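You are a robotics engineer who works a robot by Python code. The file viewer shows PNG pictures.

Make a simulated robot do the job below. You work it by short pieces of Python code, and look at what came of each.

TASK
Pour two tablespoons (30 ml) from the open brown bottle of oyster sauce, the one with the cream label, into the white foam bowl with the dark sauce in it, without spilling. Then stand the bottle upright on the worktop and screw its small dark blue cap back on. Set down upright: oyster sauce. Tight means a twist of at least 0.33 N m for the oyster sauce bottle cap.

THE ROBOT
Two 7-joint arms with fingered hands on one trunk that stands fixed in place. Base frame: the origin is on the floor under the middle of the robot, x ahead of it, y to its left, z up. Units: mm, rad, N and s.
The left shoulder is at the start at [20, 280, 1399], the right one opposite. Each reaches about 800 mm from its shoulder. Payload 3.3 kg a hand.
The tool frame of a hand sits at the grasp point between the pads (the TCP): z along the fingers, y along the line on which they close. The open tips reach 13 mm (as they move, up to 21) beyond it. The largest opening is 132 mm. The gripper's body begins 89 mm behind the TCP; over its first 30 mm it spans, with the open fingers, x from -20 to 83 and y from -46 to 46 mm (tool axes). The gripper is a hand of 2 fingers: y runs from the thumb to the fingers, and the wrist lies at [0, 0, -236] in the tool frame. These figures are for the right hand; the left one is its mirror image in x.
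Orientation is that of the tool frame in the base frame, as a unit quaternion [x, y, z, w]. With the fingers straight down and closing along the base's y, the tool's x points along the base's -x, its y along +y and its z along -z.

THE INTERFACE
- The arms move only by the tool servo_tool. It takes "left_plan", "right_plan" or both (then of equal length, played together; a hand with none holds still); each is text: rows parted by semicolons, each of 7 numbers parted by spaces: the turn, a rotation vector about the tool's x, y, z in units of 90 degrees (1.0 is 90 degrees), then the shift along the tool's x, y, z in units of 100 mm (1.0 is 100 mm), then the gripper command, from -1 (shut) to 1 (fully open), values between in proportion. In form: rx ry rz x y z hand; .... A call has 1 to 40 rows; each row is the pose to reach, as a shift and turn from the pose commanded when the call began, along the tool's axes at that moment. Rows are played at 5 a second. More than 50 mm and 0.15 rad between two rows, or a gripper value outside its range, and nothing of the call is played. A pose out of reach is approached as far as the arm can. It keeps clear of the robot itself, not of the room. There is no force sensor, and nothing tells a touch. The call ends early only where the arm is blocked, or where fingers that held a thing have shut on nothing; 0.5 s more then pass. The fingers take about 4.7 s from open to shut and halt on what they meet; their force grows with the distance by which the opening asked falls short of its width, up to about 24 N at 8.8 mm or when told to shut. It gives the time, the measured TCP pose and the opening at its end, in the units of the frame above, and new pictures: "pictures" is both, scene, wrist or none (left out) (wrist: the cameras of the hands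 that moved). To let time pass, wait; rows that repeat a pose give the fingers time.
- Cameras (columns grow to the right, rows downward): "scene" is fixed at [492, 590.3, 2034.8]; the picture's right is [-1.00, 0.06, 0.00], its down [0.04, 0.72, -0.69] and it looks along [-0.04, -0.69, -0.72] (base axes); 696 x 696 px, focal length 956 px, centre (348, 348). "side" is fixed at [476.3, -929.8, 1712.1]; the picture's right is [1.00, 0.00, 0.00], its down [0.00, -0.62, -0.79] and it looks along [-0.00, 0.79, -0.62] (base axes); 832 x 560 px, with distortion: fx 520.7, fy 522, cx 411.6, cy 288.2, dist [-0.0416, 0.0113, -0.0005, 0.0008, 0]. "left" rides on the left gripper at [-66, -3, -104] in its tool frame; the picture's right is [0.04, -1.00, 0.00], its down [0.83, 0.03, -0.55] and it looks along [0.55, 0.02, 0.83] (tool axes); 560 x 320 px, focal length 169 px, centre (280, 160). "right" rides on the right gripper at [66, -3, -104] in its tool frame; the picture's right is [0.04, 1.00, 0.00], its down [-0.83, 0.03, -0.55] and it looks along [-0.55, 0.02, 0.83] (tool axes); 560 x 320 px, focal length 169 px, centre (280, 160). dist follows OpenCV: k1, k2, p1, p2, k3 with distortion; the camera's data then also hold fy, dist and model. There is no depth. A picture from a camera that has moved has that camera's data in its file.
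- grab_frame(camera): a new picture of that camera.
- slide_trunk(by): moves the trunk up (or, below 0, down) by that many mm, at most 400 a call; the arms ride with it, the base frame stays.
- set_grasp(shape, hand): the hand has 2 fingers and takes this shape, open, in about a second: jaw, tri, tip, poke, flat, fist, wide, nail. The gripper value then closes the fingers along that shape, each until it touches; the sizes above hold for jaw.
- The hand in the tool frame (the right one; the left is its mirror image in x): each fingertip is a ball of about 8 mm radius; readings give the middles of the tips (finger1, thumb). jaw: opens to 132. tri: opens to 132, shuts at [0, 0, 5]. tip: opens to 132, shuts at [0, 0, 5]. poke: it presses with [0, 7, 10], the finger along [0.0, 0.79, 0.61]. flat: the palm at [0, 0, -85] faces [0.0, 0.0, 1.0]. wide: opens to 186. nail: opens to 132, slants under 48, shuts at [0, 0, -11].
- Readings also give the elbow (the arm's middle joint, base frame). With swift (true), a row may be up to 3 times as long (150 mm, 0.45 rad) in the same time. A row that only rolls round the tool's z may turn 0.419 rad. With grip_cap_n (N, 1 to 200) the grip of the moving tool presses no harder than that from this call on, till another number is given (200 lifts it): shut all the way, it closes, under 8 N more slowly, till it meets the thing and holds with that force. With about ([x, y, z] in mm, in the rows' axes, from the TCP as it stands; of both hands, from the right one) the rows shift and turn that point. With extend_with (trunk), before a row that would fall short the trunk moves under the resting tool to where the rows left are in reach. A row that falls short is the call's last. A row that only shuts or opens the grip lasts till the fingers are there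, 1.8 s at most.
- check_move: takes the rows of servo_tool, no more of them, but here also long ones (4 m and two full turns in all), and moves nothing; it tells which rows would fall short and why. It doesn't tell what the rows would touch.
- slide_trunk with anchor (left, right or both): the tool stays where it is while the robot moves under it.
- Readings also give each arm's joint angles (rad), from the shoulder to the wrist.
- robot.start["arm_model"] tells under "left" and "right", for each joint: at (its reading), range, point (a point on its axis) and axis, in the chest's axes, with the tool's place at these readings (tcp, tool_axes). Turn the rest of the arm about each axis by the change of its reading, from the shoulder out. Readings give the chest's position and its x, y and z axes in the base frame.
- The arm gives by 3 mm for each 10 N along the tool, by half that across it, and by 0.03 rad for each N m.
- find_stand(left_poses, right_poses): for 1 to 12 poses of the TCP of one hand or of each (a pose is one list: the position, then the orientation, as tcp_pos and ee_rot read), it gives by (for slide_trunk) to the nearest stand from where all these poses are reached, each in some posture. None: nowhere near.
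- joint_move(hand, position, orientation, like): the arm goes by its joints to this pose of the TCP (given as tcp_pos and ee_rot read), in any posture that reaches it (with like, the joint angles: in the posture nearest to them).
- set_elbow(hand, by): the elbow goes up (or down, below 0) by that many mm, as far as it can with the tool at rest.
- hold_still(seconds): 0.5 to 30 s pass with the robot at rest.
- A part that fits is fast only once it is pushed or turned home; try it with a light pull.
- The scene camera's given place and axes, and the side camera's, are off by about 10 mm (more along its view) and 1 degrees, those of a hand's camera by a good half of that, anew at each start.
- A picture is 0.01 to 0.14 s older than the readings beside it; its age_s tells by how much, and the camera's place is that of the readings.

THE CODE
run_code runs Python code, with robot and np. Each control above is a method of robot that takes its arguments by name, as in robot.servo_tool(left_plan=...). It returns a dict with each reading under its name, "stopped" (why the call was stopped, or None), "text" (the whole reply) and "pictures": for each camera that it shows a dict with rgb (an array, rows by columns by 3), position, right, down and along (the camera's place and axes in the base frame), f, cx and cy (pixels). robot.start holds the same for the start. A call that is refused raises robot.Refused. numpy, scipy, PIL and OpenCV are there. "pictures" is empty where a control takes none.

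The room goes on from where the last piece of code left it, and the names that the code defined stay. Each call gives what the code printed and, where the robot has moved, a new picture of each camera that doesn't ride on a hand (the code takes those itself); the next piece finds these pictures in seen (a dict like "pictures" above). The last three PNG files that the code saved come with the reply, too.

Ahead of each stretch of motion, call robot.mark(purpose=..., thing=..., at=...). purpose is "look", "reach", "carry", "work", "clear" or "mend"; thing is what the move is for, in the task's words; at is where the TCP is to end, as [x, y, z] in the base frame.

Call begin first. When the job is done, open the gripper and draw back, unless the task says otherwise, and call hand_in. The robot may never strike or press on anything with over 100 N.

Request:
begin()

```text
The code runs in /workdir/runs/start0.
t: 0.0
left_tcp_pos: [283.1, -21.8, 1450.2]
left_ee_rot: [0.0, 1.0, 0.0, -0.001]
left_width: 131.9
left_shape: jaw
left_fingertips: [[-0.1, 73.7, 4.5], [-0.2, -75.0, 5.5]]
left_joint angles: [2.911, -0.279, -2.267, 1.216, -0.265, 1.562, -0.93]
left_elbow: [99.5, 177.0, 1660.4]
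right_tcp_pos: [299.0, -364.2, 1267.4]
right_ee_rot: [0.0, 1.0, 0.001, -0.001]
right_width: 131.9
right_shape: jaw
right_fingertips: [[0.4, 74.1, 5.0], [0.0, -73.8, 4.7]]
right_joint angles: [-0.243, 2.45, 0.436, 2.168, -1.044, 0.696, 1.107]
right_elbow: [100.4, -453.6, 1616.0]
trunk travel left (down, up): [-680.0, 81.0]
chest position: [3.2, -2.2, 1397.9]
chest axes: [[1.0, -0.0002, -0.0034], [0.0002, 1.0, 0.0019], [0.0034, -0.0019, 1.0]]
at 0 s; pictures: scene, side
```

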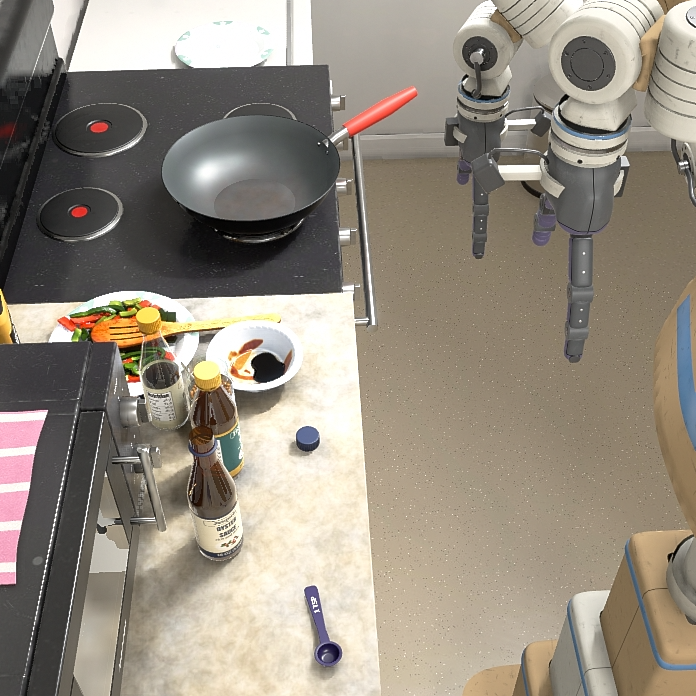

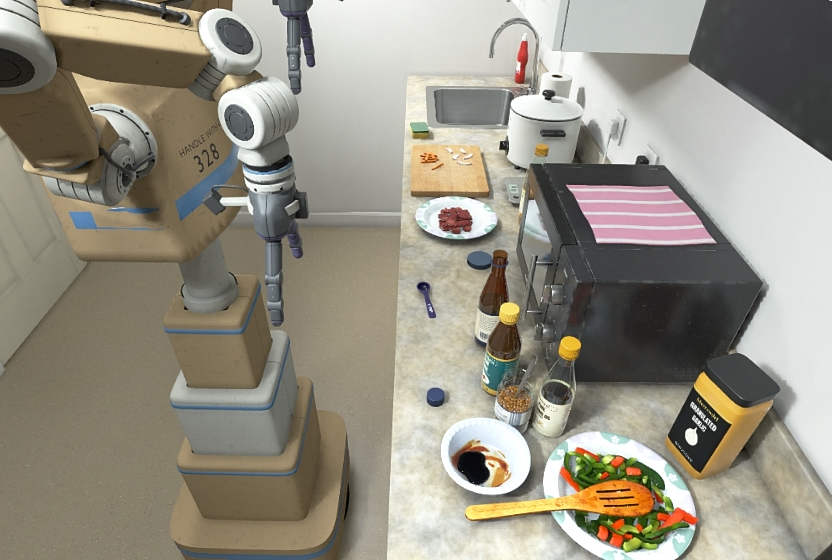

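```python
from PIL import Image
import cv2, json
s=robot.start
for k,v in s.items():
    if k not in('pictures',): print(k, ':', v)
P=s['pictures']
for c in P: print(c,{k:v for k,v in P[c].items() if k!='rgb'})
def crop(img,box,sc,name):
    im=Image.fromarray(np.asarray(img).astype(np.uint8)).crop(box)
    im=im.resize((int(im.width*sc),int(im.height*sc)),Image.LANCZOS); im.save(name)
crop(P['scene']['rgb'],(110,290,390,690),3,'a.png')
crop(P['side']['rgb'],(390,230,630,530),4,'b.png')
```

```text
stopped : None
text : t: 0.0
left_tcp_pos: [283.1, -21.8, 1450.2]
left_ee_rot: [0.0, 1.0, 0.0, -0.001]
left_width: 131.9
left_shape: jaw
left_fingertips: [[-0.1, 73.7, 4.5], [-0.2, -75.0, 5.5]]
left_joint angles: [2.911, -0.279, -2.267, 1.216, -0.265, 1.562, -0.93]
left_elbow: [99.5, 177.0, 1660.4]
right_tcp_pos: [299.0, -364.2, 1267.4]
right_ee_rot: [0.0, 1.0, 0.001, -0.001]
right_width: 131.9
right_shape: jaw
right_fingertips: [[0.4, 74.1, 5.0], [0.0, -73.8, 4.7]]
right_joint angles: [-0.243, 2.45, 0.436, 2.168, -1.044, 0.696, 1.107]
right_elbow: [100.4, -453.6, 1616.0]
trunk travel left (down, up): [-680.0, 81.0]
chest position: [3.2, -2.2, 1397.9]
chest axes: [[1.0, -0.0002, -0.0034], [0.0002, 1.0, 0.0019], [0.0034, -0.0019, 1.0]]
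t : 0.0
left_tcp_pos : [283.1, -21.8, 1450.2]
left_ee_rot : [0.0, 1.0, 0.0, -0.001]
left_width : 131.9
left_shape : jaw
left_fingertips : [[-0.1, 73.7, 4.5], [-0.2, -75.0, 5.5]]
left_joint angles : [2.911, -0.279, -2.267, 1.216, -0.265, 1.562, -0.93]
left_elbow : [99.5, 177.0, 1660.4]
right_tcp_pos : [299.0, -364.2, 1267.4]
right_ee_rot : [0.0, 1.0, 0.001, -0.001]
right_width : 131.9
right_shape : jaw
right_fingertips : [[0.4, 74.1, 5.0], [0.0, -73.8, 4.7]]
right_joint angles : [-0.243, 2.45, 0.436, 2.168, -1.044, 0.696, 1.107]
right_elbow : [100.4, -453.6, 1616.0]
trunk travel left (down, up) : [-680.0, 81.0]
chest position : [3.2, -2.2, 1397.9]
chest axes : [[1.0, -0.0002, -0.0034], [0.0002, 1.0, 0.0019], [0.0034, -0.0019, 1.0]]
arm_model : {'left': {'at': [2.91191, -0.28013, -2.26788, 1.21719, -0.26546, 1.56155, -0.93044], 'range': [[-1.15192, 2.96706], [-0.40143, 2.56563], [-2.56563, 2.56563], [0.03491, 2.51327], [-1.46608, 1.46608], [-2.00713, 2.00713], [-3.00197, 3.00197]], 'point': [[16.7, 216.9, 0.5], [16.7, 282.9, 0.4], [35.7, 258.9, 82.2], [96.2, 182.1, 263.3], [218.4, 26.1, 290.9], [275.2, -16.1, 290.6], [275.4, -16.3, 235.6]], 'axis': [[0.0, -1.0, 0.0019], [-0.9743, 0.0004, 0.2254], [-0.2166, 0.2747, -0.9368], [0.787, 0.617, -0.0011], [-0.0032, 0.0022, -1.0], [0.5976, 0.8018, -0.0001], [-0.0043, 0.0033, 1.0]], 'slides': [False, False, False, False, False, False, False], 'tcp': [276.2, -16.9, 54.3], 'tool_axes': [[-1.0, 0.0002, -0.0043], [0.0002, 1.0, -0.0033], [0.0043, -0.0033, -1.0]]}, 'right': {'at': [-0.24225, 2.45114, 0.43651, 2.1684, -1.04336, 0.69656, 1.10689], 'range': [[-1.15192, 2.96706], [-0.40143, 2.56563], [-2.56563, 2.56563], [0.03491, 2.51327], [-1.46608, 1.46608], [-2.00713, 2.00713], [-3.00197, 3.00197]], 'point': [[16.7, -211.5, 1.4], [16.7,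 -277.5, 1.5], [32.7, -333.0, 67.0], [96.8, -453.3, 221.2], [250.3, -338.9, 163.4], [291.2, -359.3, 109.3], [291.5, -359.5, 54.3]], 'axis': [[0.0, -1.0, 0.0019], [-0.9713, 0.0005, 0.2377], [0.1832, -0.6355, 0.7501], [-0.2735, 0.6999, 0.6598], [0.6828, -0.3419, 0.6457], [0.4478, 0.8941, 0.0], [0.0048, -0.0024, -1.0]], 'slides': [False, False, False, False, False, False, False], 'tcp': [292.3, -359.9, -127.0], 'tool_axes': [[-1.0, 0.0003, -0.0048], [0.0004, 1.0, -0.0024], [0.0048, -0.0024, -1.0]]}}
scene {'position': array([ 492. ,  590.3, 2034.8]), 'right': array([-0.9983,  0.058 ,  0.    ]), 'down': array([ 0.0418,  0.7196, -0.6931]), 'along': array([-0.0402, -0.6919, -0.7208]), 'f': 956.1, 'cx': 348.0, 'cy': 348.0, 'age_s': 0.076}
right {'position': array([ 231.9, -367.2, 1372.5]), 'right': array([-0.0413,  0.9992,  0.0015]), 'down': array([0.8339, 0.0336, 0.5509]), 'along': array([ 0.5504,  0.024 , -0.8345]), 'f': 169.1, 'cx': 280.0, 'cy': 160.0, 'age_s': 0.045}
left {'position': array([ 350.2,  -24.4, 1554.1]), 'right': array([-0.0429, -0.999 , -0.0012]), 'down': array([-0.8322,  0.0351,  0.5534]), 'along': array([-0.5528,  0.0247, -0.833 ]), 'f': 169.1, 'cx': 280.0, 'cy': 160.0, 'age_s': 0.037}
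side {'position': array([ 476.3, -929.8, 1712.1]), 'right': array([1.    , 0.0021, 0.    ]), 'down': array([ 0.0013, -0.6157, -0.788 ]), 'along': array([-0.0017,  0.788 , -0.6157]), 'f': 520.7, 'cx': 411.6, 'cy': 288.2, 'fy': 522.0, 'dist': array([-0.0416,  0.0113, -0.0005,  0.0008,  0.    ]), 'model': 'radial', 'age_s': 0.096}
at 0 s; pictures: a.png, b.png
```

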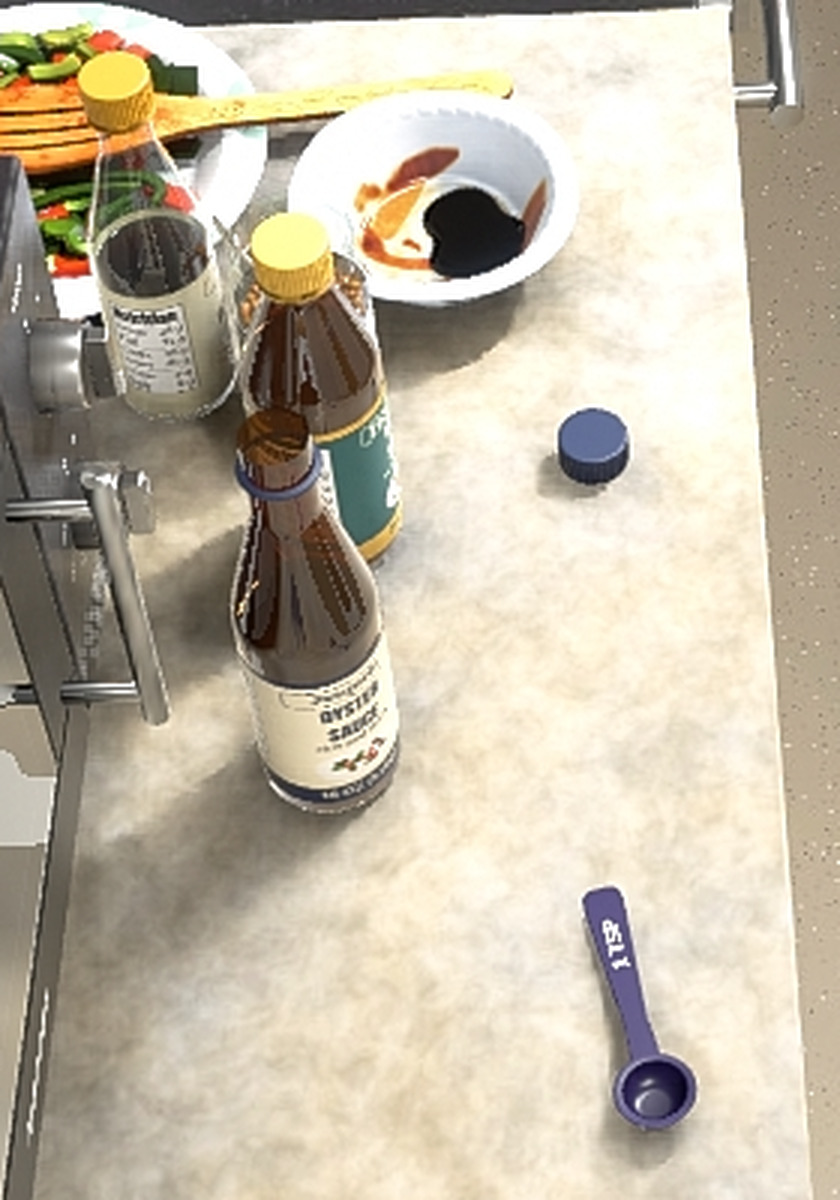

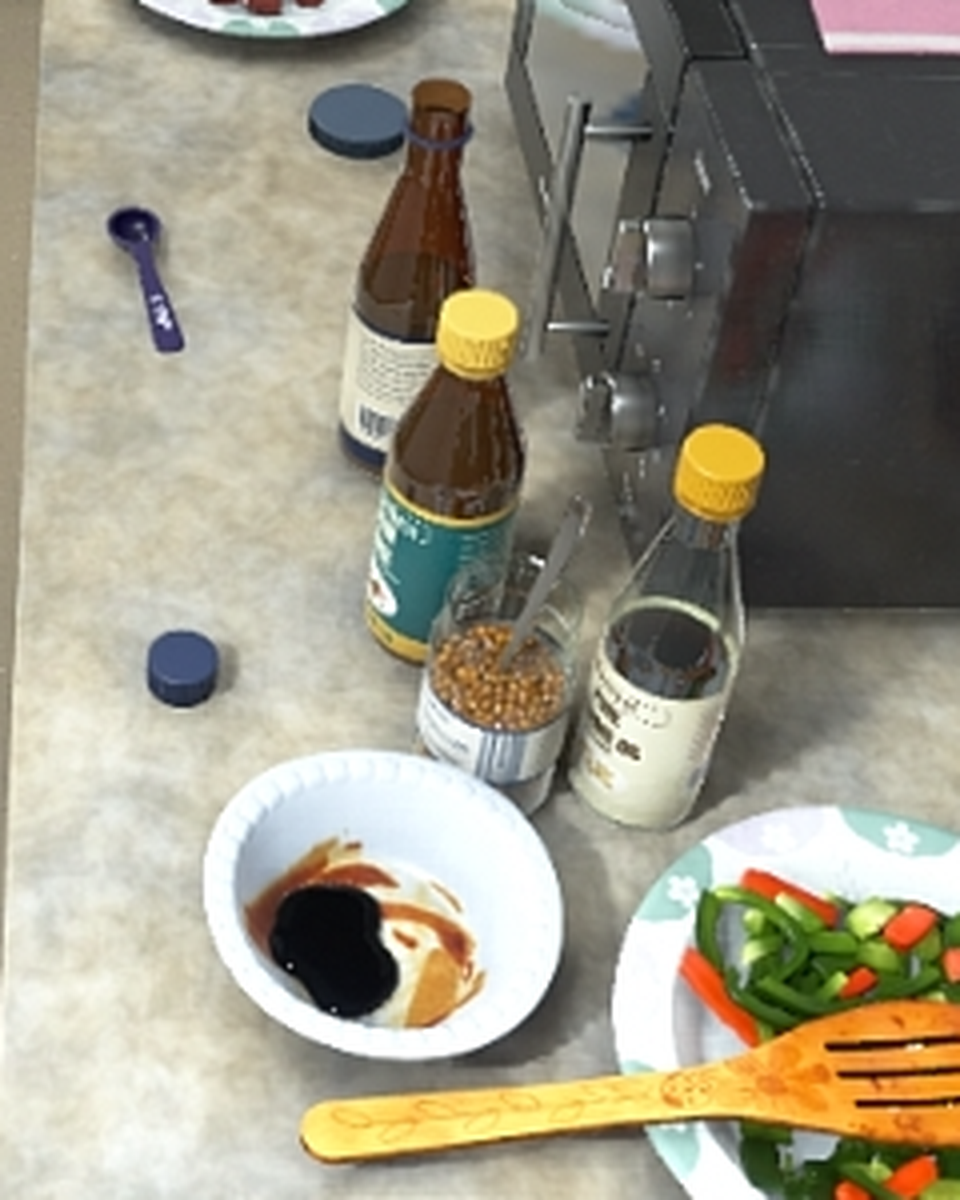

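```python
from scipy.spatial.transform import Rotation as Rot
from scipy.optimize import least_squares
def camR(c): return np.array([c['right'],c['down'],c['along']],float)
def ray(c,uv):
    if 'dist' in c:
        K=np.array([[c['f'],0,c['cx']],[0,c['fy'],c['cy']],[0,0,1]])
        n=cv2.undistortPoints(np.array([[uv]],float),K,np.array(c['dist'],float))[0,0]
    else: n=np.array([(uv[0]-c['cx'])/c['f'],(uv[1]-c['cy'])/c['f']])
    d=camR(c).T@np.array([n[0],n[1],1.]); return np.array(c['position'],float),d/np.linalg.norm(d)
def proj(c,p):
    p=np.atleast_2d(np.array(p,float)); q=(p-c['position'])@camR(c).T
    x=q[:,0]/q[:,2]; y=q[:,1]/q[:,2]
    if 'dist' in c:
        k1,k2,p1,p2,k3=c['dist']; r2=x*x+y*y; g=1+k1*r2+k2*r2*r2+k3*r2**3
        x,y=x*g+2*p1*x*y+p2*(r2+2*x*x), y*g+p1*(r2+2*y*y)+2*p2*x*y
    return np.squeeze(np.c_[c['f']*x+c['cx'],c.get('fy',c['f'])*y+c['cy']])
def tri(obs):
    A=np.zeros((3,3));b=np.zeros(3)
    rs=[ray(c,uv) for c,uv in obs]
    for o,d in rs:
        M=np.eye(3)-np.outer(d,d);A+=M;b+=M@o
    p=np.linalg.solve(A,b)
    return p.round(1),[round(float(np.linalg.norm(np.cross(p-o,d))),1) for o,d in rs]
def onz(c,uv,z):
    o,d=ray(c,uv); return (o+d*(z-o[2])/d[2]).round(1)
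SC=P['scene'];SD=P['side']
A=lambda u,v:(110+u/3,290+v/3)
B=lambda u,v:(390+u/4,230+v/4)
pairs={'mouth':(A(273,430),B(441,97)),'cap top':(A(593,435),B(183,654)),'teal cap':(A(291,240),B(479,313)),'oil cap':(A(115,78),B(722,454)),
'spoon end':(A(602,887),B(171,350)),'spoon bowl':(A(655,1092),B(134,226)),'bowl rim c':(A(433,196),B(383,903)),'spat end':(A(513,84),B(301,1132))}
for k,(a,b) in pairs.items(): print(k,tri([(SC,a),(SD,b)]))
Image.fromarray(P['right']['rgb']).resize((1120,640)).save('a.png')
Image.fromarray(P['left']['rgb']).resize((1120,640)).save('b.png')
```

```text
mouth (array([ 631.7, -122.6, 1160.8]), [9.0, 9.0])
cap top (array([ 510.2, -278.9,  952.1]), [10.3, 10.3])
teal cap (array([ 633.6, -247.8, 1134.5]), [9.6, 9.6])
oil cap (array([ 714.4, -344. , 1143.3]), [8.9, 8.9])
spoon end (array([512.7, -43.9, 936.2]), [9.4, 9.4])
spoon bowl (array([493.7,  56.1, 947.1]), [9.0, 9.0])
bowl rim c (array([ 587.1, -426.8,  969.4]), [10.1, 10.1])
spat end (array([ 546.5, -519.1,  956.8]), [10.6, 10.6])
at 0 s; pictures: a.png, b.png
```

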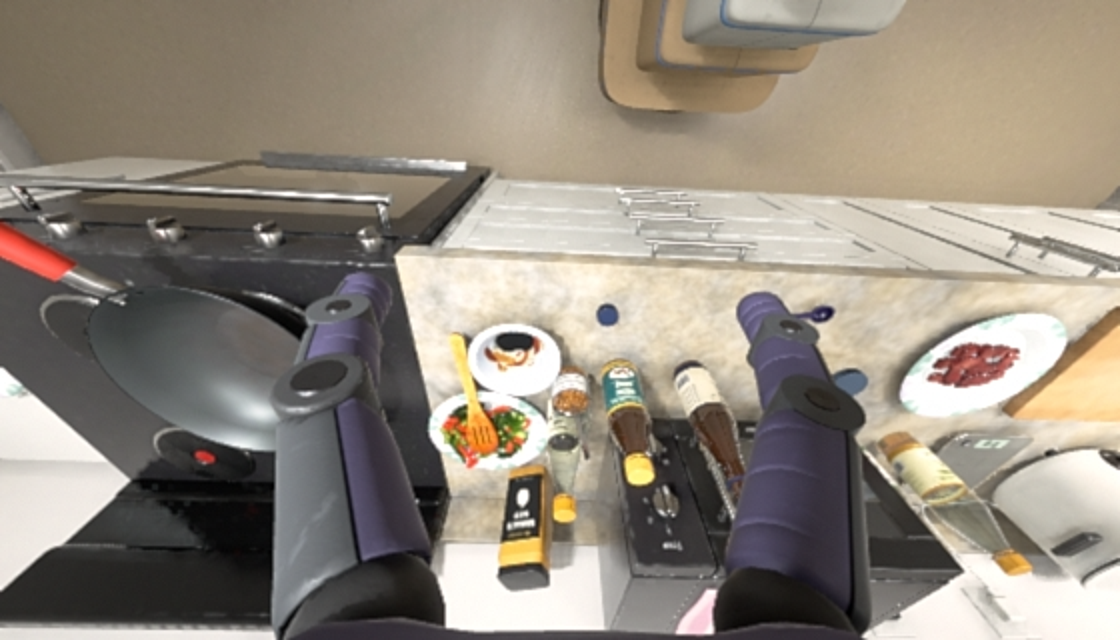

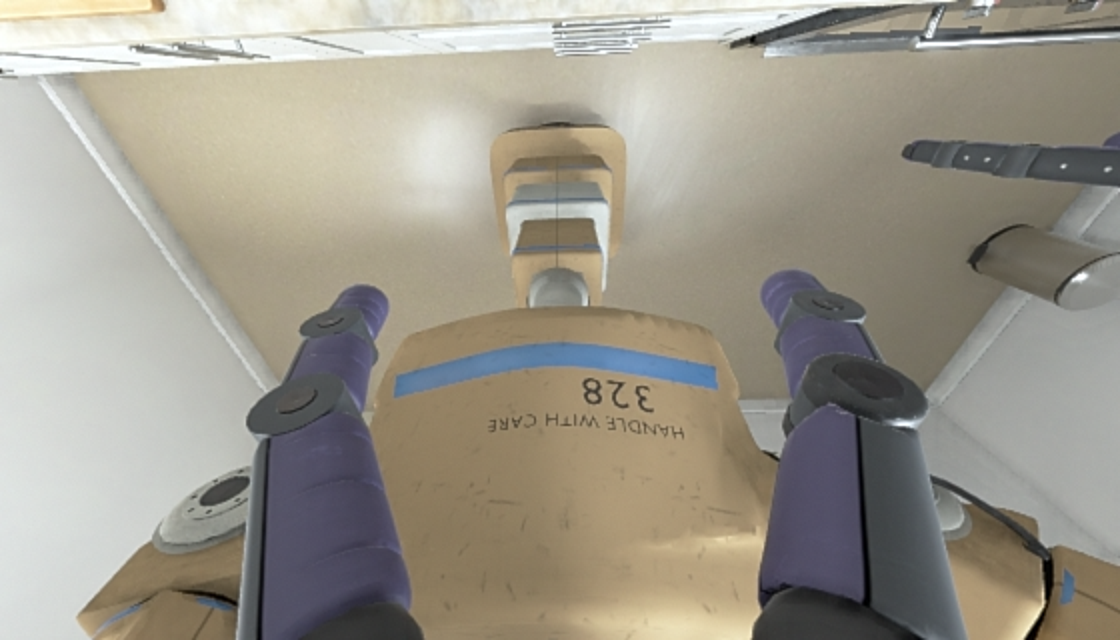

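```python
from PIL import ImageDraw
def zoom(img,box,sc,pts=None,grid=10,gamma=1.0,lines=None):
    a=np.asarray(img).astype(float)
    a=(255*(a/255)**gamma).clip(0,255).astype(np.uint8)
    im=Image.fromarray(a).crop(box); im=im.resize((int(im.width*sc),int(im.height*sc)),Image.BICUBIC)
    d=ImageDraw.Draw(im)
    if grid:
        for u in range((box[0]//grid+1)*grid,box[2],grid):
            x=(u-box[0])*sc; d.line([x,0,x,6],fill=(255,0,0)); d.text((x+1,6),str(u),fill=(255,0,0))
        for v in range((box[1]//grid+1)*grid,box[3],grid):
            y=(v-box[1])*sc; d.line([0,y,6,y],fill=(255,0,0)); d.text((8,y-5),str(v),fill=(255,0,0))
    if pts is not None:
        for u,v in np.atleast_2d(pts):
            x=(u-box[0])*sc;y=(v-box[1])*sc; d.ellipse([x-1.2,y-1.2,x+1.2,y+1.2],fill=(0,255,0))
    if lines is not None:
        for L in lines:
            d.line([((u-box[0])*sc,(v-box[1])*sc) for u,v in L],fill=(0,255,255))
    return im
def hcat(ims,name):
    W=sum(i.width for i in ims);H=max(i.height for i in ims);o=Image.new('RGB',(W,H));x=0
    for i in ims:o.paste(i,(x,0));x+=i.width
    if name:o.save(name)
    return o
def vcat(ims,name):
    W=max(i.width for i in ims);H=sum(i.height for i in ims);o=Image.new('RGB',(W,H));y=0
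    for i in ims:o.paste(i,(0,y));y+=i.height
    if name:o.save(name)
    return o
def tips(r,h): 
    R=Rot.from_quat(r[h+'_ee_rot']); return np.array(r[h+'_tcp_pos'])+R.apply(r[h+'_fingertips'])
T=np.r_[tips(s,'left'),tips(s,'right')]
print(T); print(proj(SC,T)); print(proj(SD,T)); print(proj(P['right'],T[2:])); print(proj(P['left'],T))
zoom(SC['rgb'],(430,130,640,380),4,proj(SC,T),20).save('a.png')
hcat([zoom(SD['rgb'],(260,0,340,110),6,proj(SD,T)),zoom(SD['rgb'],(240,190,330,340),6,proj(SD,T))],'b.png')
```

```text
[[ 283.19099981   51.9        1445.699809  ]
 [ 283.28899961  -96.8        1444.699611  ]
 [ 298.59014902 -290.09014902 1262.5490197 ]
 [ 298.99045242 -437.99045242 1262.5524191 ]]
[[558.35243889 362.41442224]
 [525.2083731  248.97338863]
 [463.70293319 261.3431242 ]
 [447.69682081 188.54812822]]
[[306.52676947  70.29992184]
 [291.33896973  97.39712156]
 [294.35920071 261.62146397]
 [274.02809903 328.25176977]]
[[376.19451814 156.92688444]
 [181.89292558 150.67537543]]
[[184.18753853 157.97740672]
 [380.83218663 150.09461517]
 [451.1171223   78.4474596 ]
 [549.39375191  73.65706423]]
at 0 s; pictures: a.png, b.png
```

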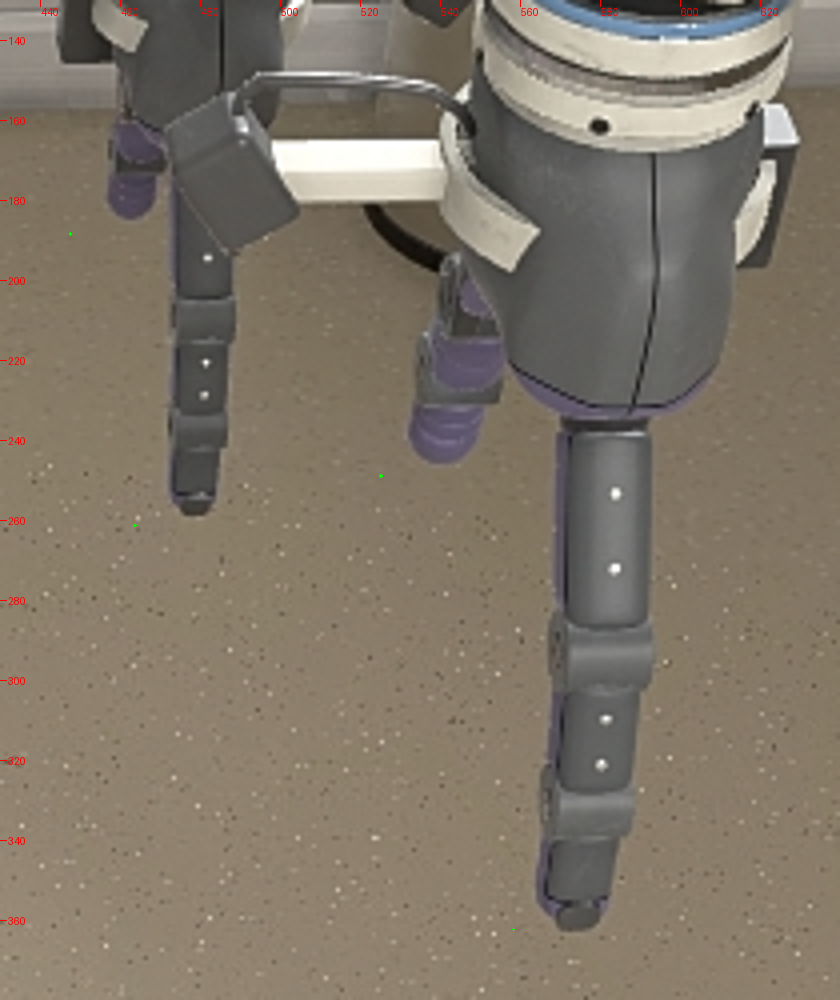

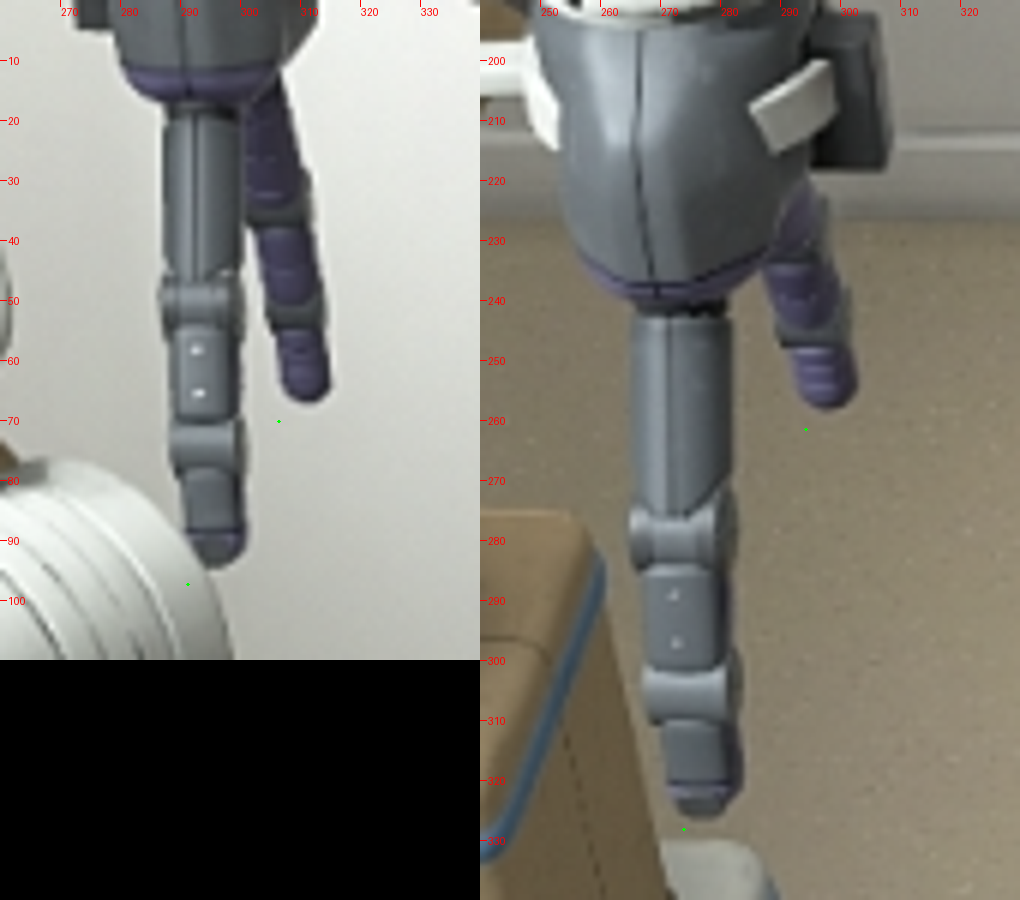

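```python
RC=P['right'];LC=P['left']
zoom(RC['rgb'],(160,110,440,280),5,proj(RC,T[2:]),10).save('a.png')
hcat([zoom(SC['rgb'],(180,415,255,570),7,None,10,0.7),zoom(SD['rgb'],(465,240,525,360),9,None,10,0.7)],'b.png')
vcat([zoom(SC['rgb'],(195,310,315,400),8,None,10,1.6),zoom(SD['rgb'],(430,410,540,500),8,None,10,1.6)],'c.png')
```

```text
at 0 s; pictures: a.png, b.png, c.png
```

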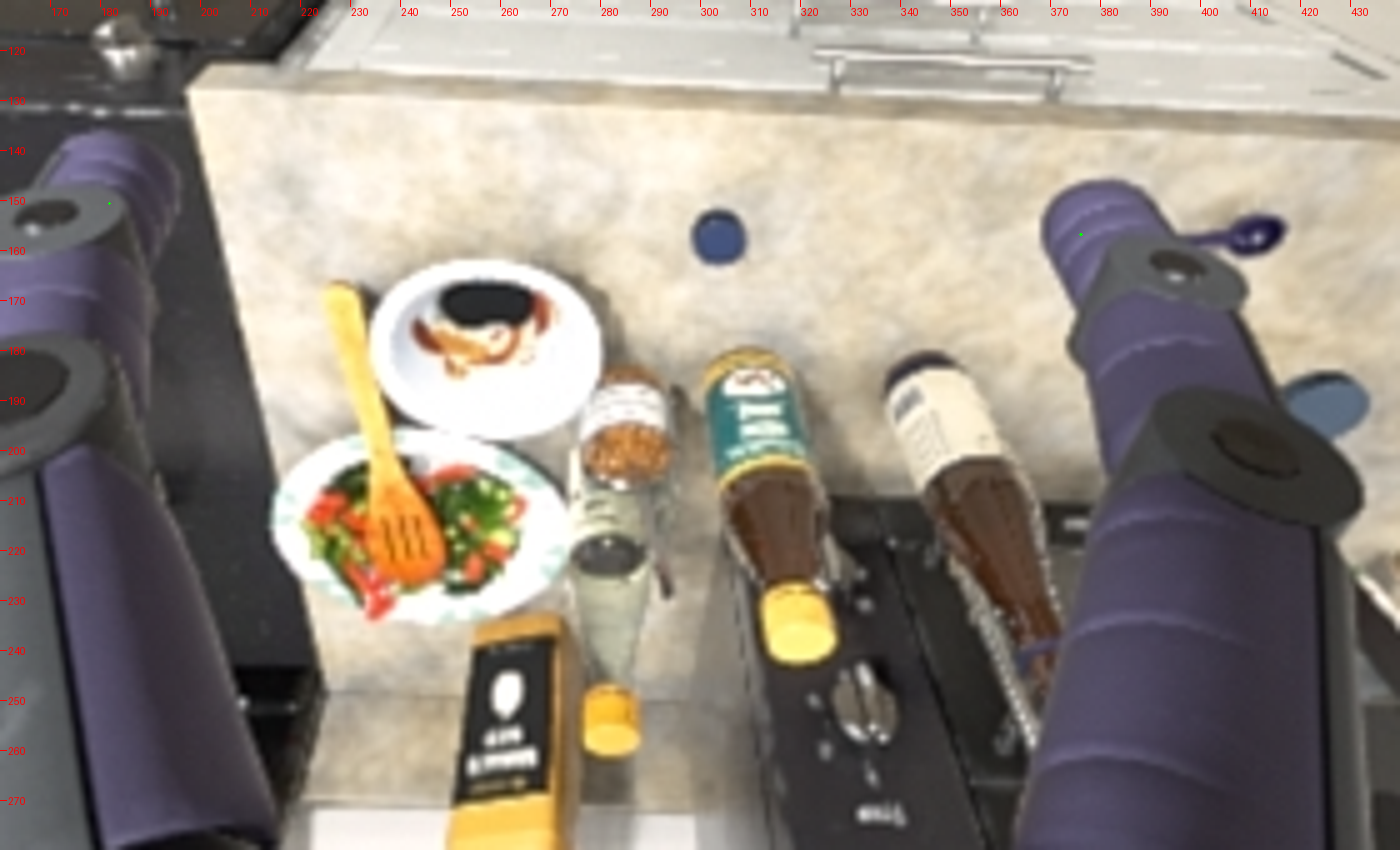

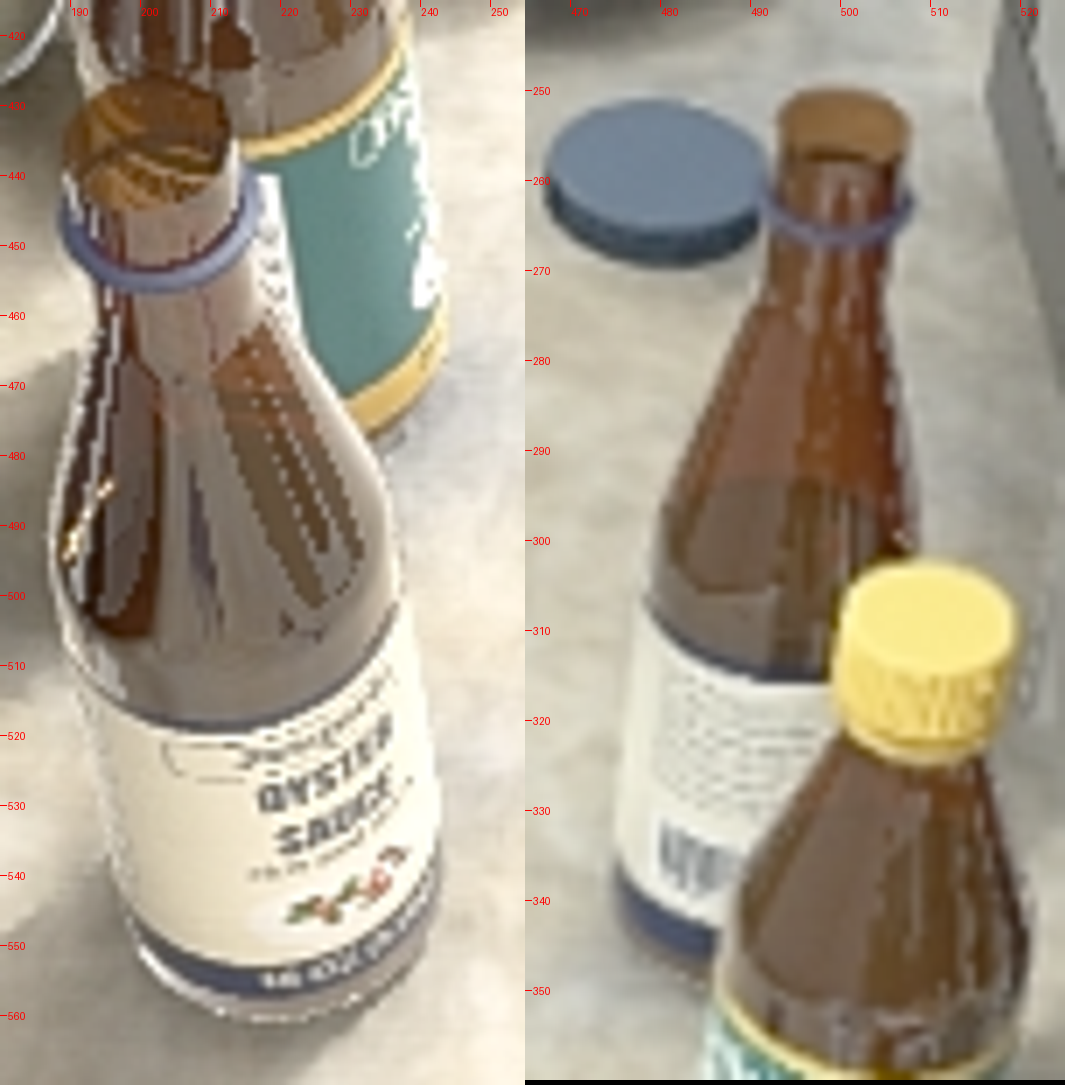

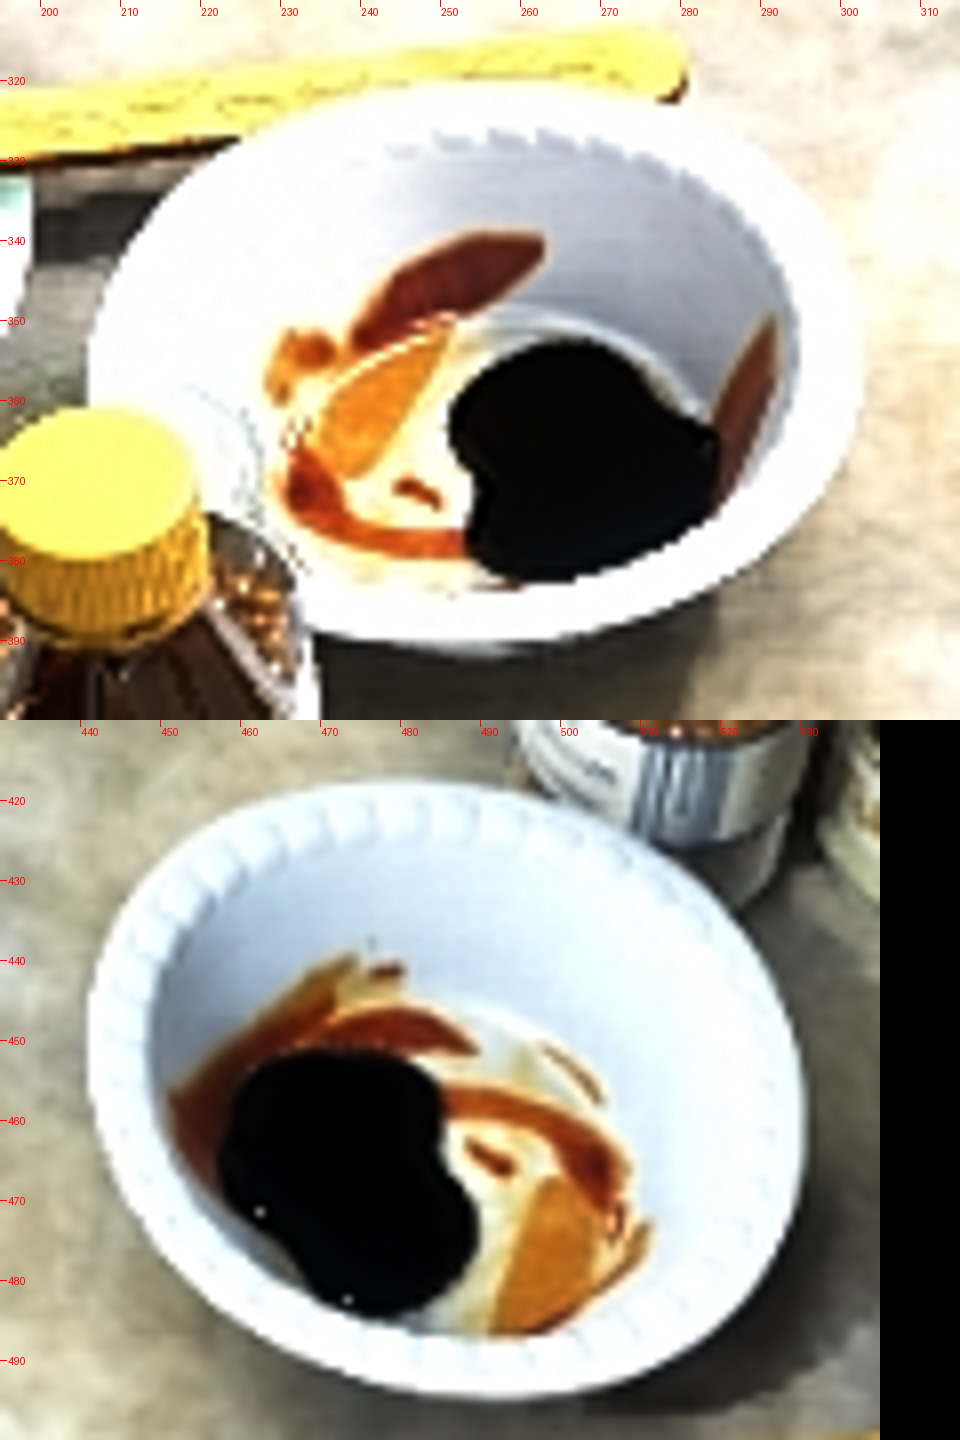

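```python
def adj(c,x):
    c=dict(c); R=camR(c); U,_,Vt=np.linalg.svd(R); R=U@Vt
    c['position']=np.array(c['position'],float)+R.T@x[3:6]
    R2=Rot.from_rotvec(x[:3]).as_matrix()@R
    c['right'],c['down'],c['along']=R2; return c
C=lambda u,v:(160+u/5,110+v/5)
known=[('scene',SC,T[0],(573.0,353.7)),('scene',SC,T[1],(540.7,237.7)),('scene',SC,T[2],(478.2,252.5)),('scene',SC,T[3],(462.5,179.2)),
('side',SD,T[0],(311.0,63.2)),('side',SD,T[1],(296.0,89.3)),('side',SD,T[2],(298.0,253.3)),('side',SD,T[3],(277.7,320.5)),
('right',RC,T[2],C(1106,227)),('right',RC,T[3],C(113,182))]
land={'mouth':[('scene',SC,(180+149/7,415+143/7)),('side',SD,(465+(843-525)/9,240+125/9))],
'cap':[('scene',SC,A(593,435)),('side',SD,B(183,654)),('right',RC,C(720,241))],
'teal':[('scene',SC,A(291,240)),('side',SD,(465+(928-525)/9,240+617/9)),('right',RC,C(800,638))],
'oil':[('scene',SC,A(115,78)),('side',SD,B(722,454)),('right',RC,C(611,737))],
'spoonend':[('scene',SC,A(602,887)),('side',SD,B(171,350))],
'spoon':[('scene',SC,A(655,1092)),('side',SD,B(134,226)),('right',RC,C(1255,235))],
'dash':[('scene',SC,(195+418/8,310+492/8)),('side',SD,(430+491/8,410+(1157-720)/8))],
'corner':[('scene',SC,A(728,7)),('right',RC,C(187,88))],
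}
names=['scene','side','right','left']
def BA(known,land,verbose=True):
    L=list(land)
    x0=np.r_[np.zeros(24),np.concatenate([tri([(c,uv) for n,c,uv in land[k]])[0] for k in L])]
    def res(x):
        r=[]
        X={n:x[6*i:6*i+6] for i,n in enumerate(names)}
        for n in names:
            g=1 if n in('scene','side') else 0.6
            r+=list(X[n][:3]/(0.012*g))+list(X[n][3:]/(np.array([6,6,10])*g))
        for n,c,p,uv in known: r+=list((proj(adj(c,X[n]),p)-uv)/(0.7 if n in('scene','side') else 1.5))
        for i,k in enumerate(L):
            for n,c,uv in land[k]: r+=list((proj(adj(c,X[n]),x[24+3*i:27+3*i])-uv)/0.5)
        return np.array(r)
    o=least_squares(res,x0,x_scale='jac'); x=o.x
    cov=np.linalg.inv(o.jac.T@o.jac); sd=np.sqrt(np.diag(cov))
    X={n:x[6*i:6*i+6] for i,n in enumerate(names)}
    Q={k:x[24+3*i:27+3*i] for i,k in enumerate(L)}
    if verbose:
        for n in names: print(n,np.degrees(X[n][:3]).round(2),X[n][3:].round(1))
        for i,k in enumerate(L): print(k,Q[k].round(1),sd[24+3*i:27+3*i].round(1))
        print(o.fun[24:].round(1))
    return X,Q
X,Q=BA(known,land)
```

```text
scene [0.36 0.75 0.42] [-0.3  4.3  5.8]
side [0.6  0.12 0.47] [-3.2  2.  -1.7]
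right [ 0.22 -0.5   0.41] [-3.3  1.7  2.4]
left [-0. -0.  0.] [ 0. -0. -0.]
mouth [ 637.6 -115.5 1144.8] [1.7 1.5 1.8]
cap [ 517.6 -278.7  932.1] [1.8 1.4 2.2]
teal [ 641.2 -243.6 1118. ] [1.6 1.4 1.8]
oil [ 724.4 -337.5 1127.1] [1.7 1.5 2. ]
spoonend [517.9 -42.9 916.4] [2.2 1.7 2.6]
spoon [497.8  57.  927. ] [2.3 1.8 2.5]
dash [ 610.7 -421.9  916.5] [1.9 1.6 2.5]
corner [ 437.4 -593.9  917.3] [1.6 3.3 3.8]
[ 0.5 -0.9 -0.2  1.7 -0.3 -0.5 -0.2 -0.3 -0.  -1.  -0.2  0.3  0.1  0.9
  0.1 -0.7 -0.6 -0.4 -0.   0.3 -0.2 -0.  -0.3  0.   0.3  0.1  0.   0.2
  0.1  0.7 -0.1  0.1 -0.3  0.3  0.1  0.5 -0.4 -0.2 -0.3 -0.2 -0.1 -0.5
  0.1  0.   0.1 -0.  -0.  -0.1  0.4  0.2  0.5 -0.5  0.3  0.   0.3 -0.
  0.1  0.1 -0.1  0.2]
at 0 s; pictures: none, as the robot has not moved
```

```python
sc=adj(SC,X['scene']);sd=adj(SD,X['side']);rc=adj(RC,X['right'])
def circ(c,r,n=48,R=None):
    a=np.linspace(0,2*np.pi,n,endpoint=False); q=np.c_[r*np.cos(a),r*np.sin(a),0*a]
    if R is not None:q=q@R.T
    return np.array(c,float)+q
def fitcirc(obs,x0,fix=None):
    def res(x):
        r=[]
        for c,uv in obs:
            o,d=ray(c,uv);p=o+d*(x[2]-o[2])/d[2]; r.append(np.hypot(*(p[:2]-x[:2]))-x[3])
        if fix:
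            for i,v in fix.items(): r.append((x[i]-v)*10)
        return r
    o=least_squares(res,np.array(x0,float)); return o.x.round(1),np.round(o.fun,1)
E=lambda u,v:(sc,(195+u/8,310+v/8)); F=lambda u,v:(sd,(430+u/8,410+(v-720)/8)); G=lambda u,v:(rc,C(u,v))
rim=[E(88,360),E(130,232),E(200,162),E(500,80),E(865,370),E(800,520),E(700,595),E(480,648),E(340,637),
F(87,1030),F(150,875),F(400,778),F(600,828),F(740,935),F(808,1120),F(740,1305),F(500,1399),F(300,1350),F(150,1215),G(371,350),G(487,260),G(602,350),G(500,438)]
rimf=fitcirc(rim,[595,-425,955,75]);print('rim',rimf)
inner=[E(800,350),E(760,230),E(680,175),E(520,130),E(700,530),E(560,583),F(148,1040),F(190,915),F(420,838),F(220,1200),F(380,1318),F(500,1335),F(620,1280)]
print('inner',fitcirc(inner,[595,-425,955,65]))
bot=[E(520,310),E(620,335),E(400,338),E(320,395),E(290,450),F(480,1008),F(550,1040),F(610,1110),F(625,1200),F(400,1002),F(330,1020),E(690,400)]
print('bottom',fitcirc(bot,[595,-425,918,40],{0:rimf[0][0],1:rimf[0][1]}))
H=lambda u,v:(sc,(180+u/7,415+v/7)); J=lambda u,v:(sd,(465+(u-525)/9,240+v/9))
print('mouth',fitcirc([H(66,150),H(150,75),H(232,135),H(150,211),J(777,122),J(843,88),J(910,127),J(845,162)],[637,-115,1145,14]))
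print('labeltop',fitcirc([H(72,660),H(130,705),H(220,722),H(320,692),H(398,600),J(643,600),J(700,645),J(790,668),G(925,485),G(965,457),G(1005,457)],[637,-115,1020,31],{0:637.6,1:-115.5}))
print('creambot',fitcirc([H(125,905),H(180,955),H(260,970),H(360,940),H(435,850),J(618,865),J(660,910),J(715,930),G(890,400),G(925,365),G(960,368)],[637,-115,930,31],{0:637.6,1:-115.5}))
print('creambot free',fitcirc([H(125,905),H(180,955),H(260,970),H(360,940),H(435,850),J(618,865),J(660,910),J(715,930),G(890,400),G(925,365),G(960,368)],[637,-115,930,31]))
print('liquid',fitcirc([J(700,495),J(790,476),J(860,495),J(668,545),H(240,392),H(290,410),H(362,545),H(130,635),J(730,592)],[637,-115,1040,29],{0:637.6,1:-115.5}))
prof=[(0,29),(5,31),(60,31),(110,31),(125,30),(140,27),(165,20),(190,13.5),(212,13.5),(231,13.5)]
pts=np.concatenate([circ([637.6,-115.5,914+h],r) for h,r in prof])
hcat([zoom(SC['rgb'],(180,415,255,570),7,proj(sc,pts),10,0.7),zoom(SD['rgb'],(465,240,525,360),9,proj(sd,pts),10,0.7)],'a.png')
pts=np.concatenate([circ([517.6,-278.7,z],16.5,24) for z in (914,932)])
hcat([zoom(SC['rgb'],(290,420,326,456),14,proj(sc,pts),10,0.7),zoom(SD['rgb'],(420,382,452,414),16,proj(sd,pts),10,0.7)],'b.png')
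for k,a,b in [('oven handle top',A(97,480),B(580,100)),('oven handle bot',A(156,718),B(533,352))]:
    print(k,tri([(sc,a),(sd,b)]))
print('jar spoon',tri([(sd,B(583,497)),G(668,597)]),'jar seeds',tri([(sd,B(497,678)),G(627,452)]))
print('spat end',tri([(sc,A(513,84)),(sd,B(301,1132)),G(340,283)]))
print('wok handle',tri([(sc,(347,129)),(rc,(35,136))]))
```

```text
rim (array([ 597.3, -423.8,  953.2,   75.3]), array([-1. ,  1.8,  2.5, -0.3,  0.3,  2.2,  2. , -0.3, -0.6,  0.5,  1.4,
       -1.2, -2.5, -1. , -0.5,  1.1,  0.3, -0.8, -2. , -2. , -1.2,  0.3,
        1.2]))
inner (array([ 594.5, -423.6,  952.6,   60.3]), array([-0.3,  0.8, -0.4,  1.4,  1.7,  0.3, -0.2,  1.5, -2.1, -3.6,  0.1,
        1.8, -1.1]))
bottom (array([ 597.3, -423.9,  920.5,   40.6]), array([ 2.2,  2.5, -0.4, -1.1, -1.4, -1.2, -0. ,  0.5,  0.7, -2.2, -1.9,
        2.3, -0.4, -0.9]))
mouth (array([ 637.7, -115.4, 1145. ,   14. ]), array([-0.5,  0.5,  0. ,  0.5, -0.3, -0.3,  0.3, -0.3]))
labeltop (array([ 637.6, -115.5, 1018.9,   31.9]), array([ 0.2, -0.3, -0.5, -0.6, -0.3,  1.1, -1. , -1.3,  0.3,  1.6,  0.9,
       -0.2, -0. ]))
creambot (array([ 637.6, -115.5,  935. ,   30.7]), array([ 1. ,  0.8,  0. , -0.4,  0.3,  0.9,  0.5, -0.6, -3.5,  0.6,  0.4,
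       -0.1,  0.4]))
creambot free (array([ 637.1, -114.4,  934.3,   30. ]), array([ 1.4,  0.5, -0.8, -1.4,  0.1,  1. ,  0.9,  0. , -2. ,  0.4, -0.2]))
liquid (array([ 637.6, -115.6, 1031.5,   25.9]), array([-2.5, -3.6, -1.6,  1.3,  5.5,  3.2, -0.4, -0.2, -1.8, -0.1, -1.4]))
oven handle top (array([ 707.1, -104.6, 1135.4]), [0.4, 0.4])
oven handle bot (array([ 707.7, -102.3,  970.4]), [0.3, 0.3])
jar spoon (array([ 683.8, -304.5, 1067.1]), [0.7, 0.7]) jar seeds (array([ 655.4, -328.9,  978.4]), [0.6, 0.6])
spat end (array([ 557.6, -518.6,  935. ]), [1.0, 1.2, 1.8])
wok handle (array([ 432.5, -922.6, 1018.8]), [3.7, 3.7])
at 0 s; pictures: a.png, b.png
```

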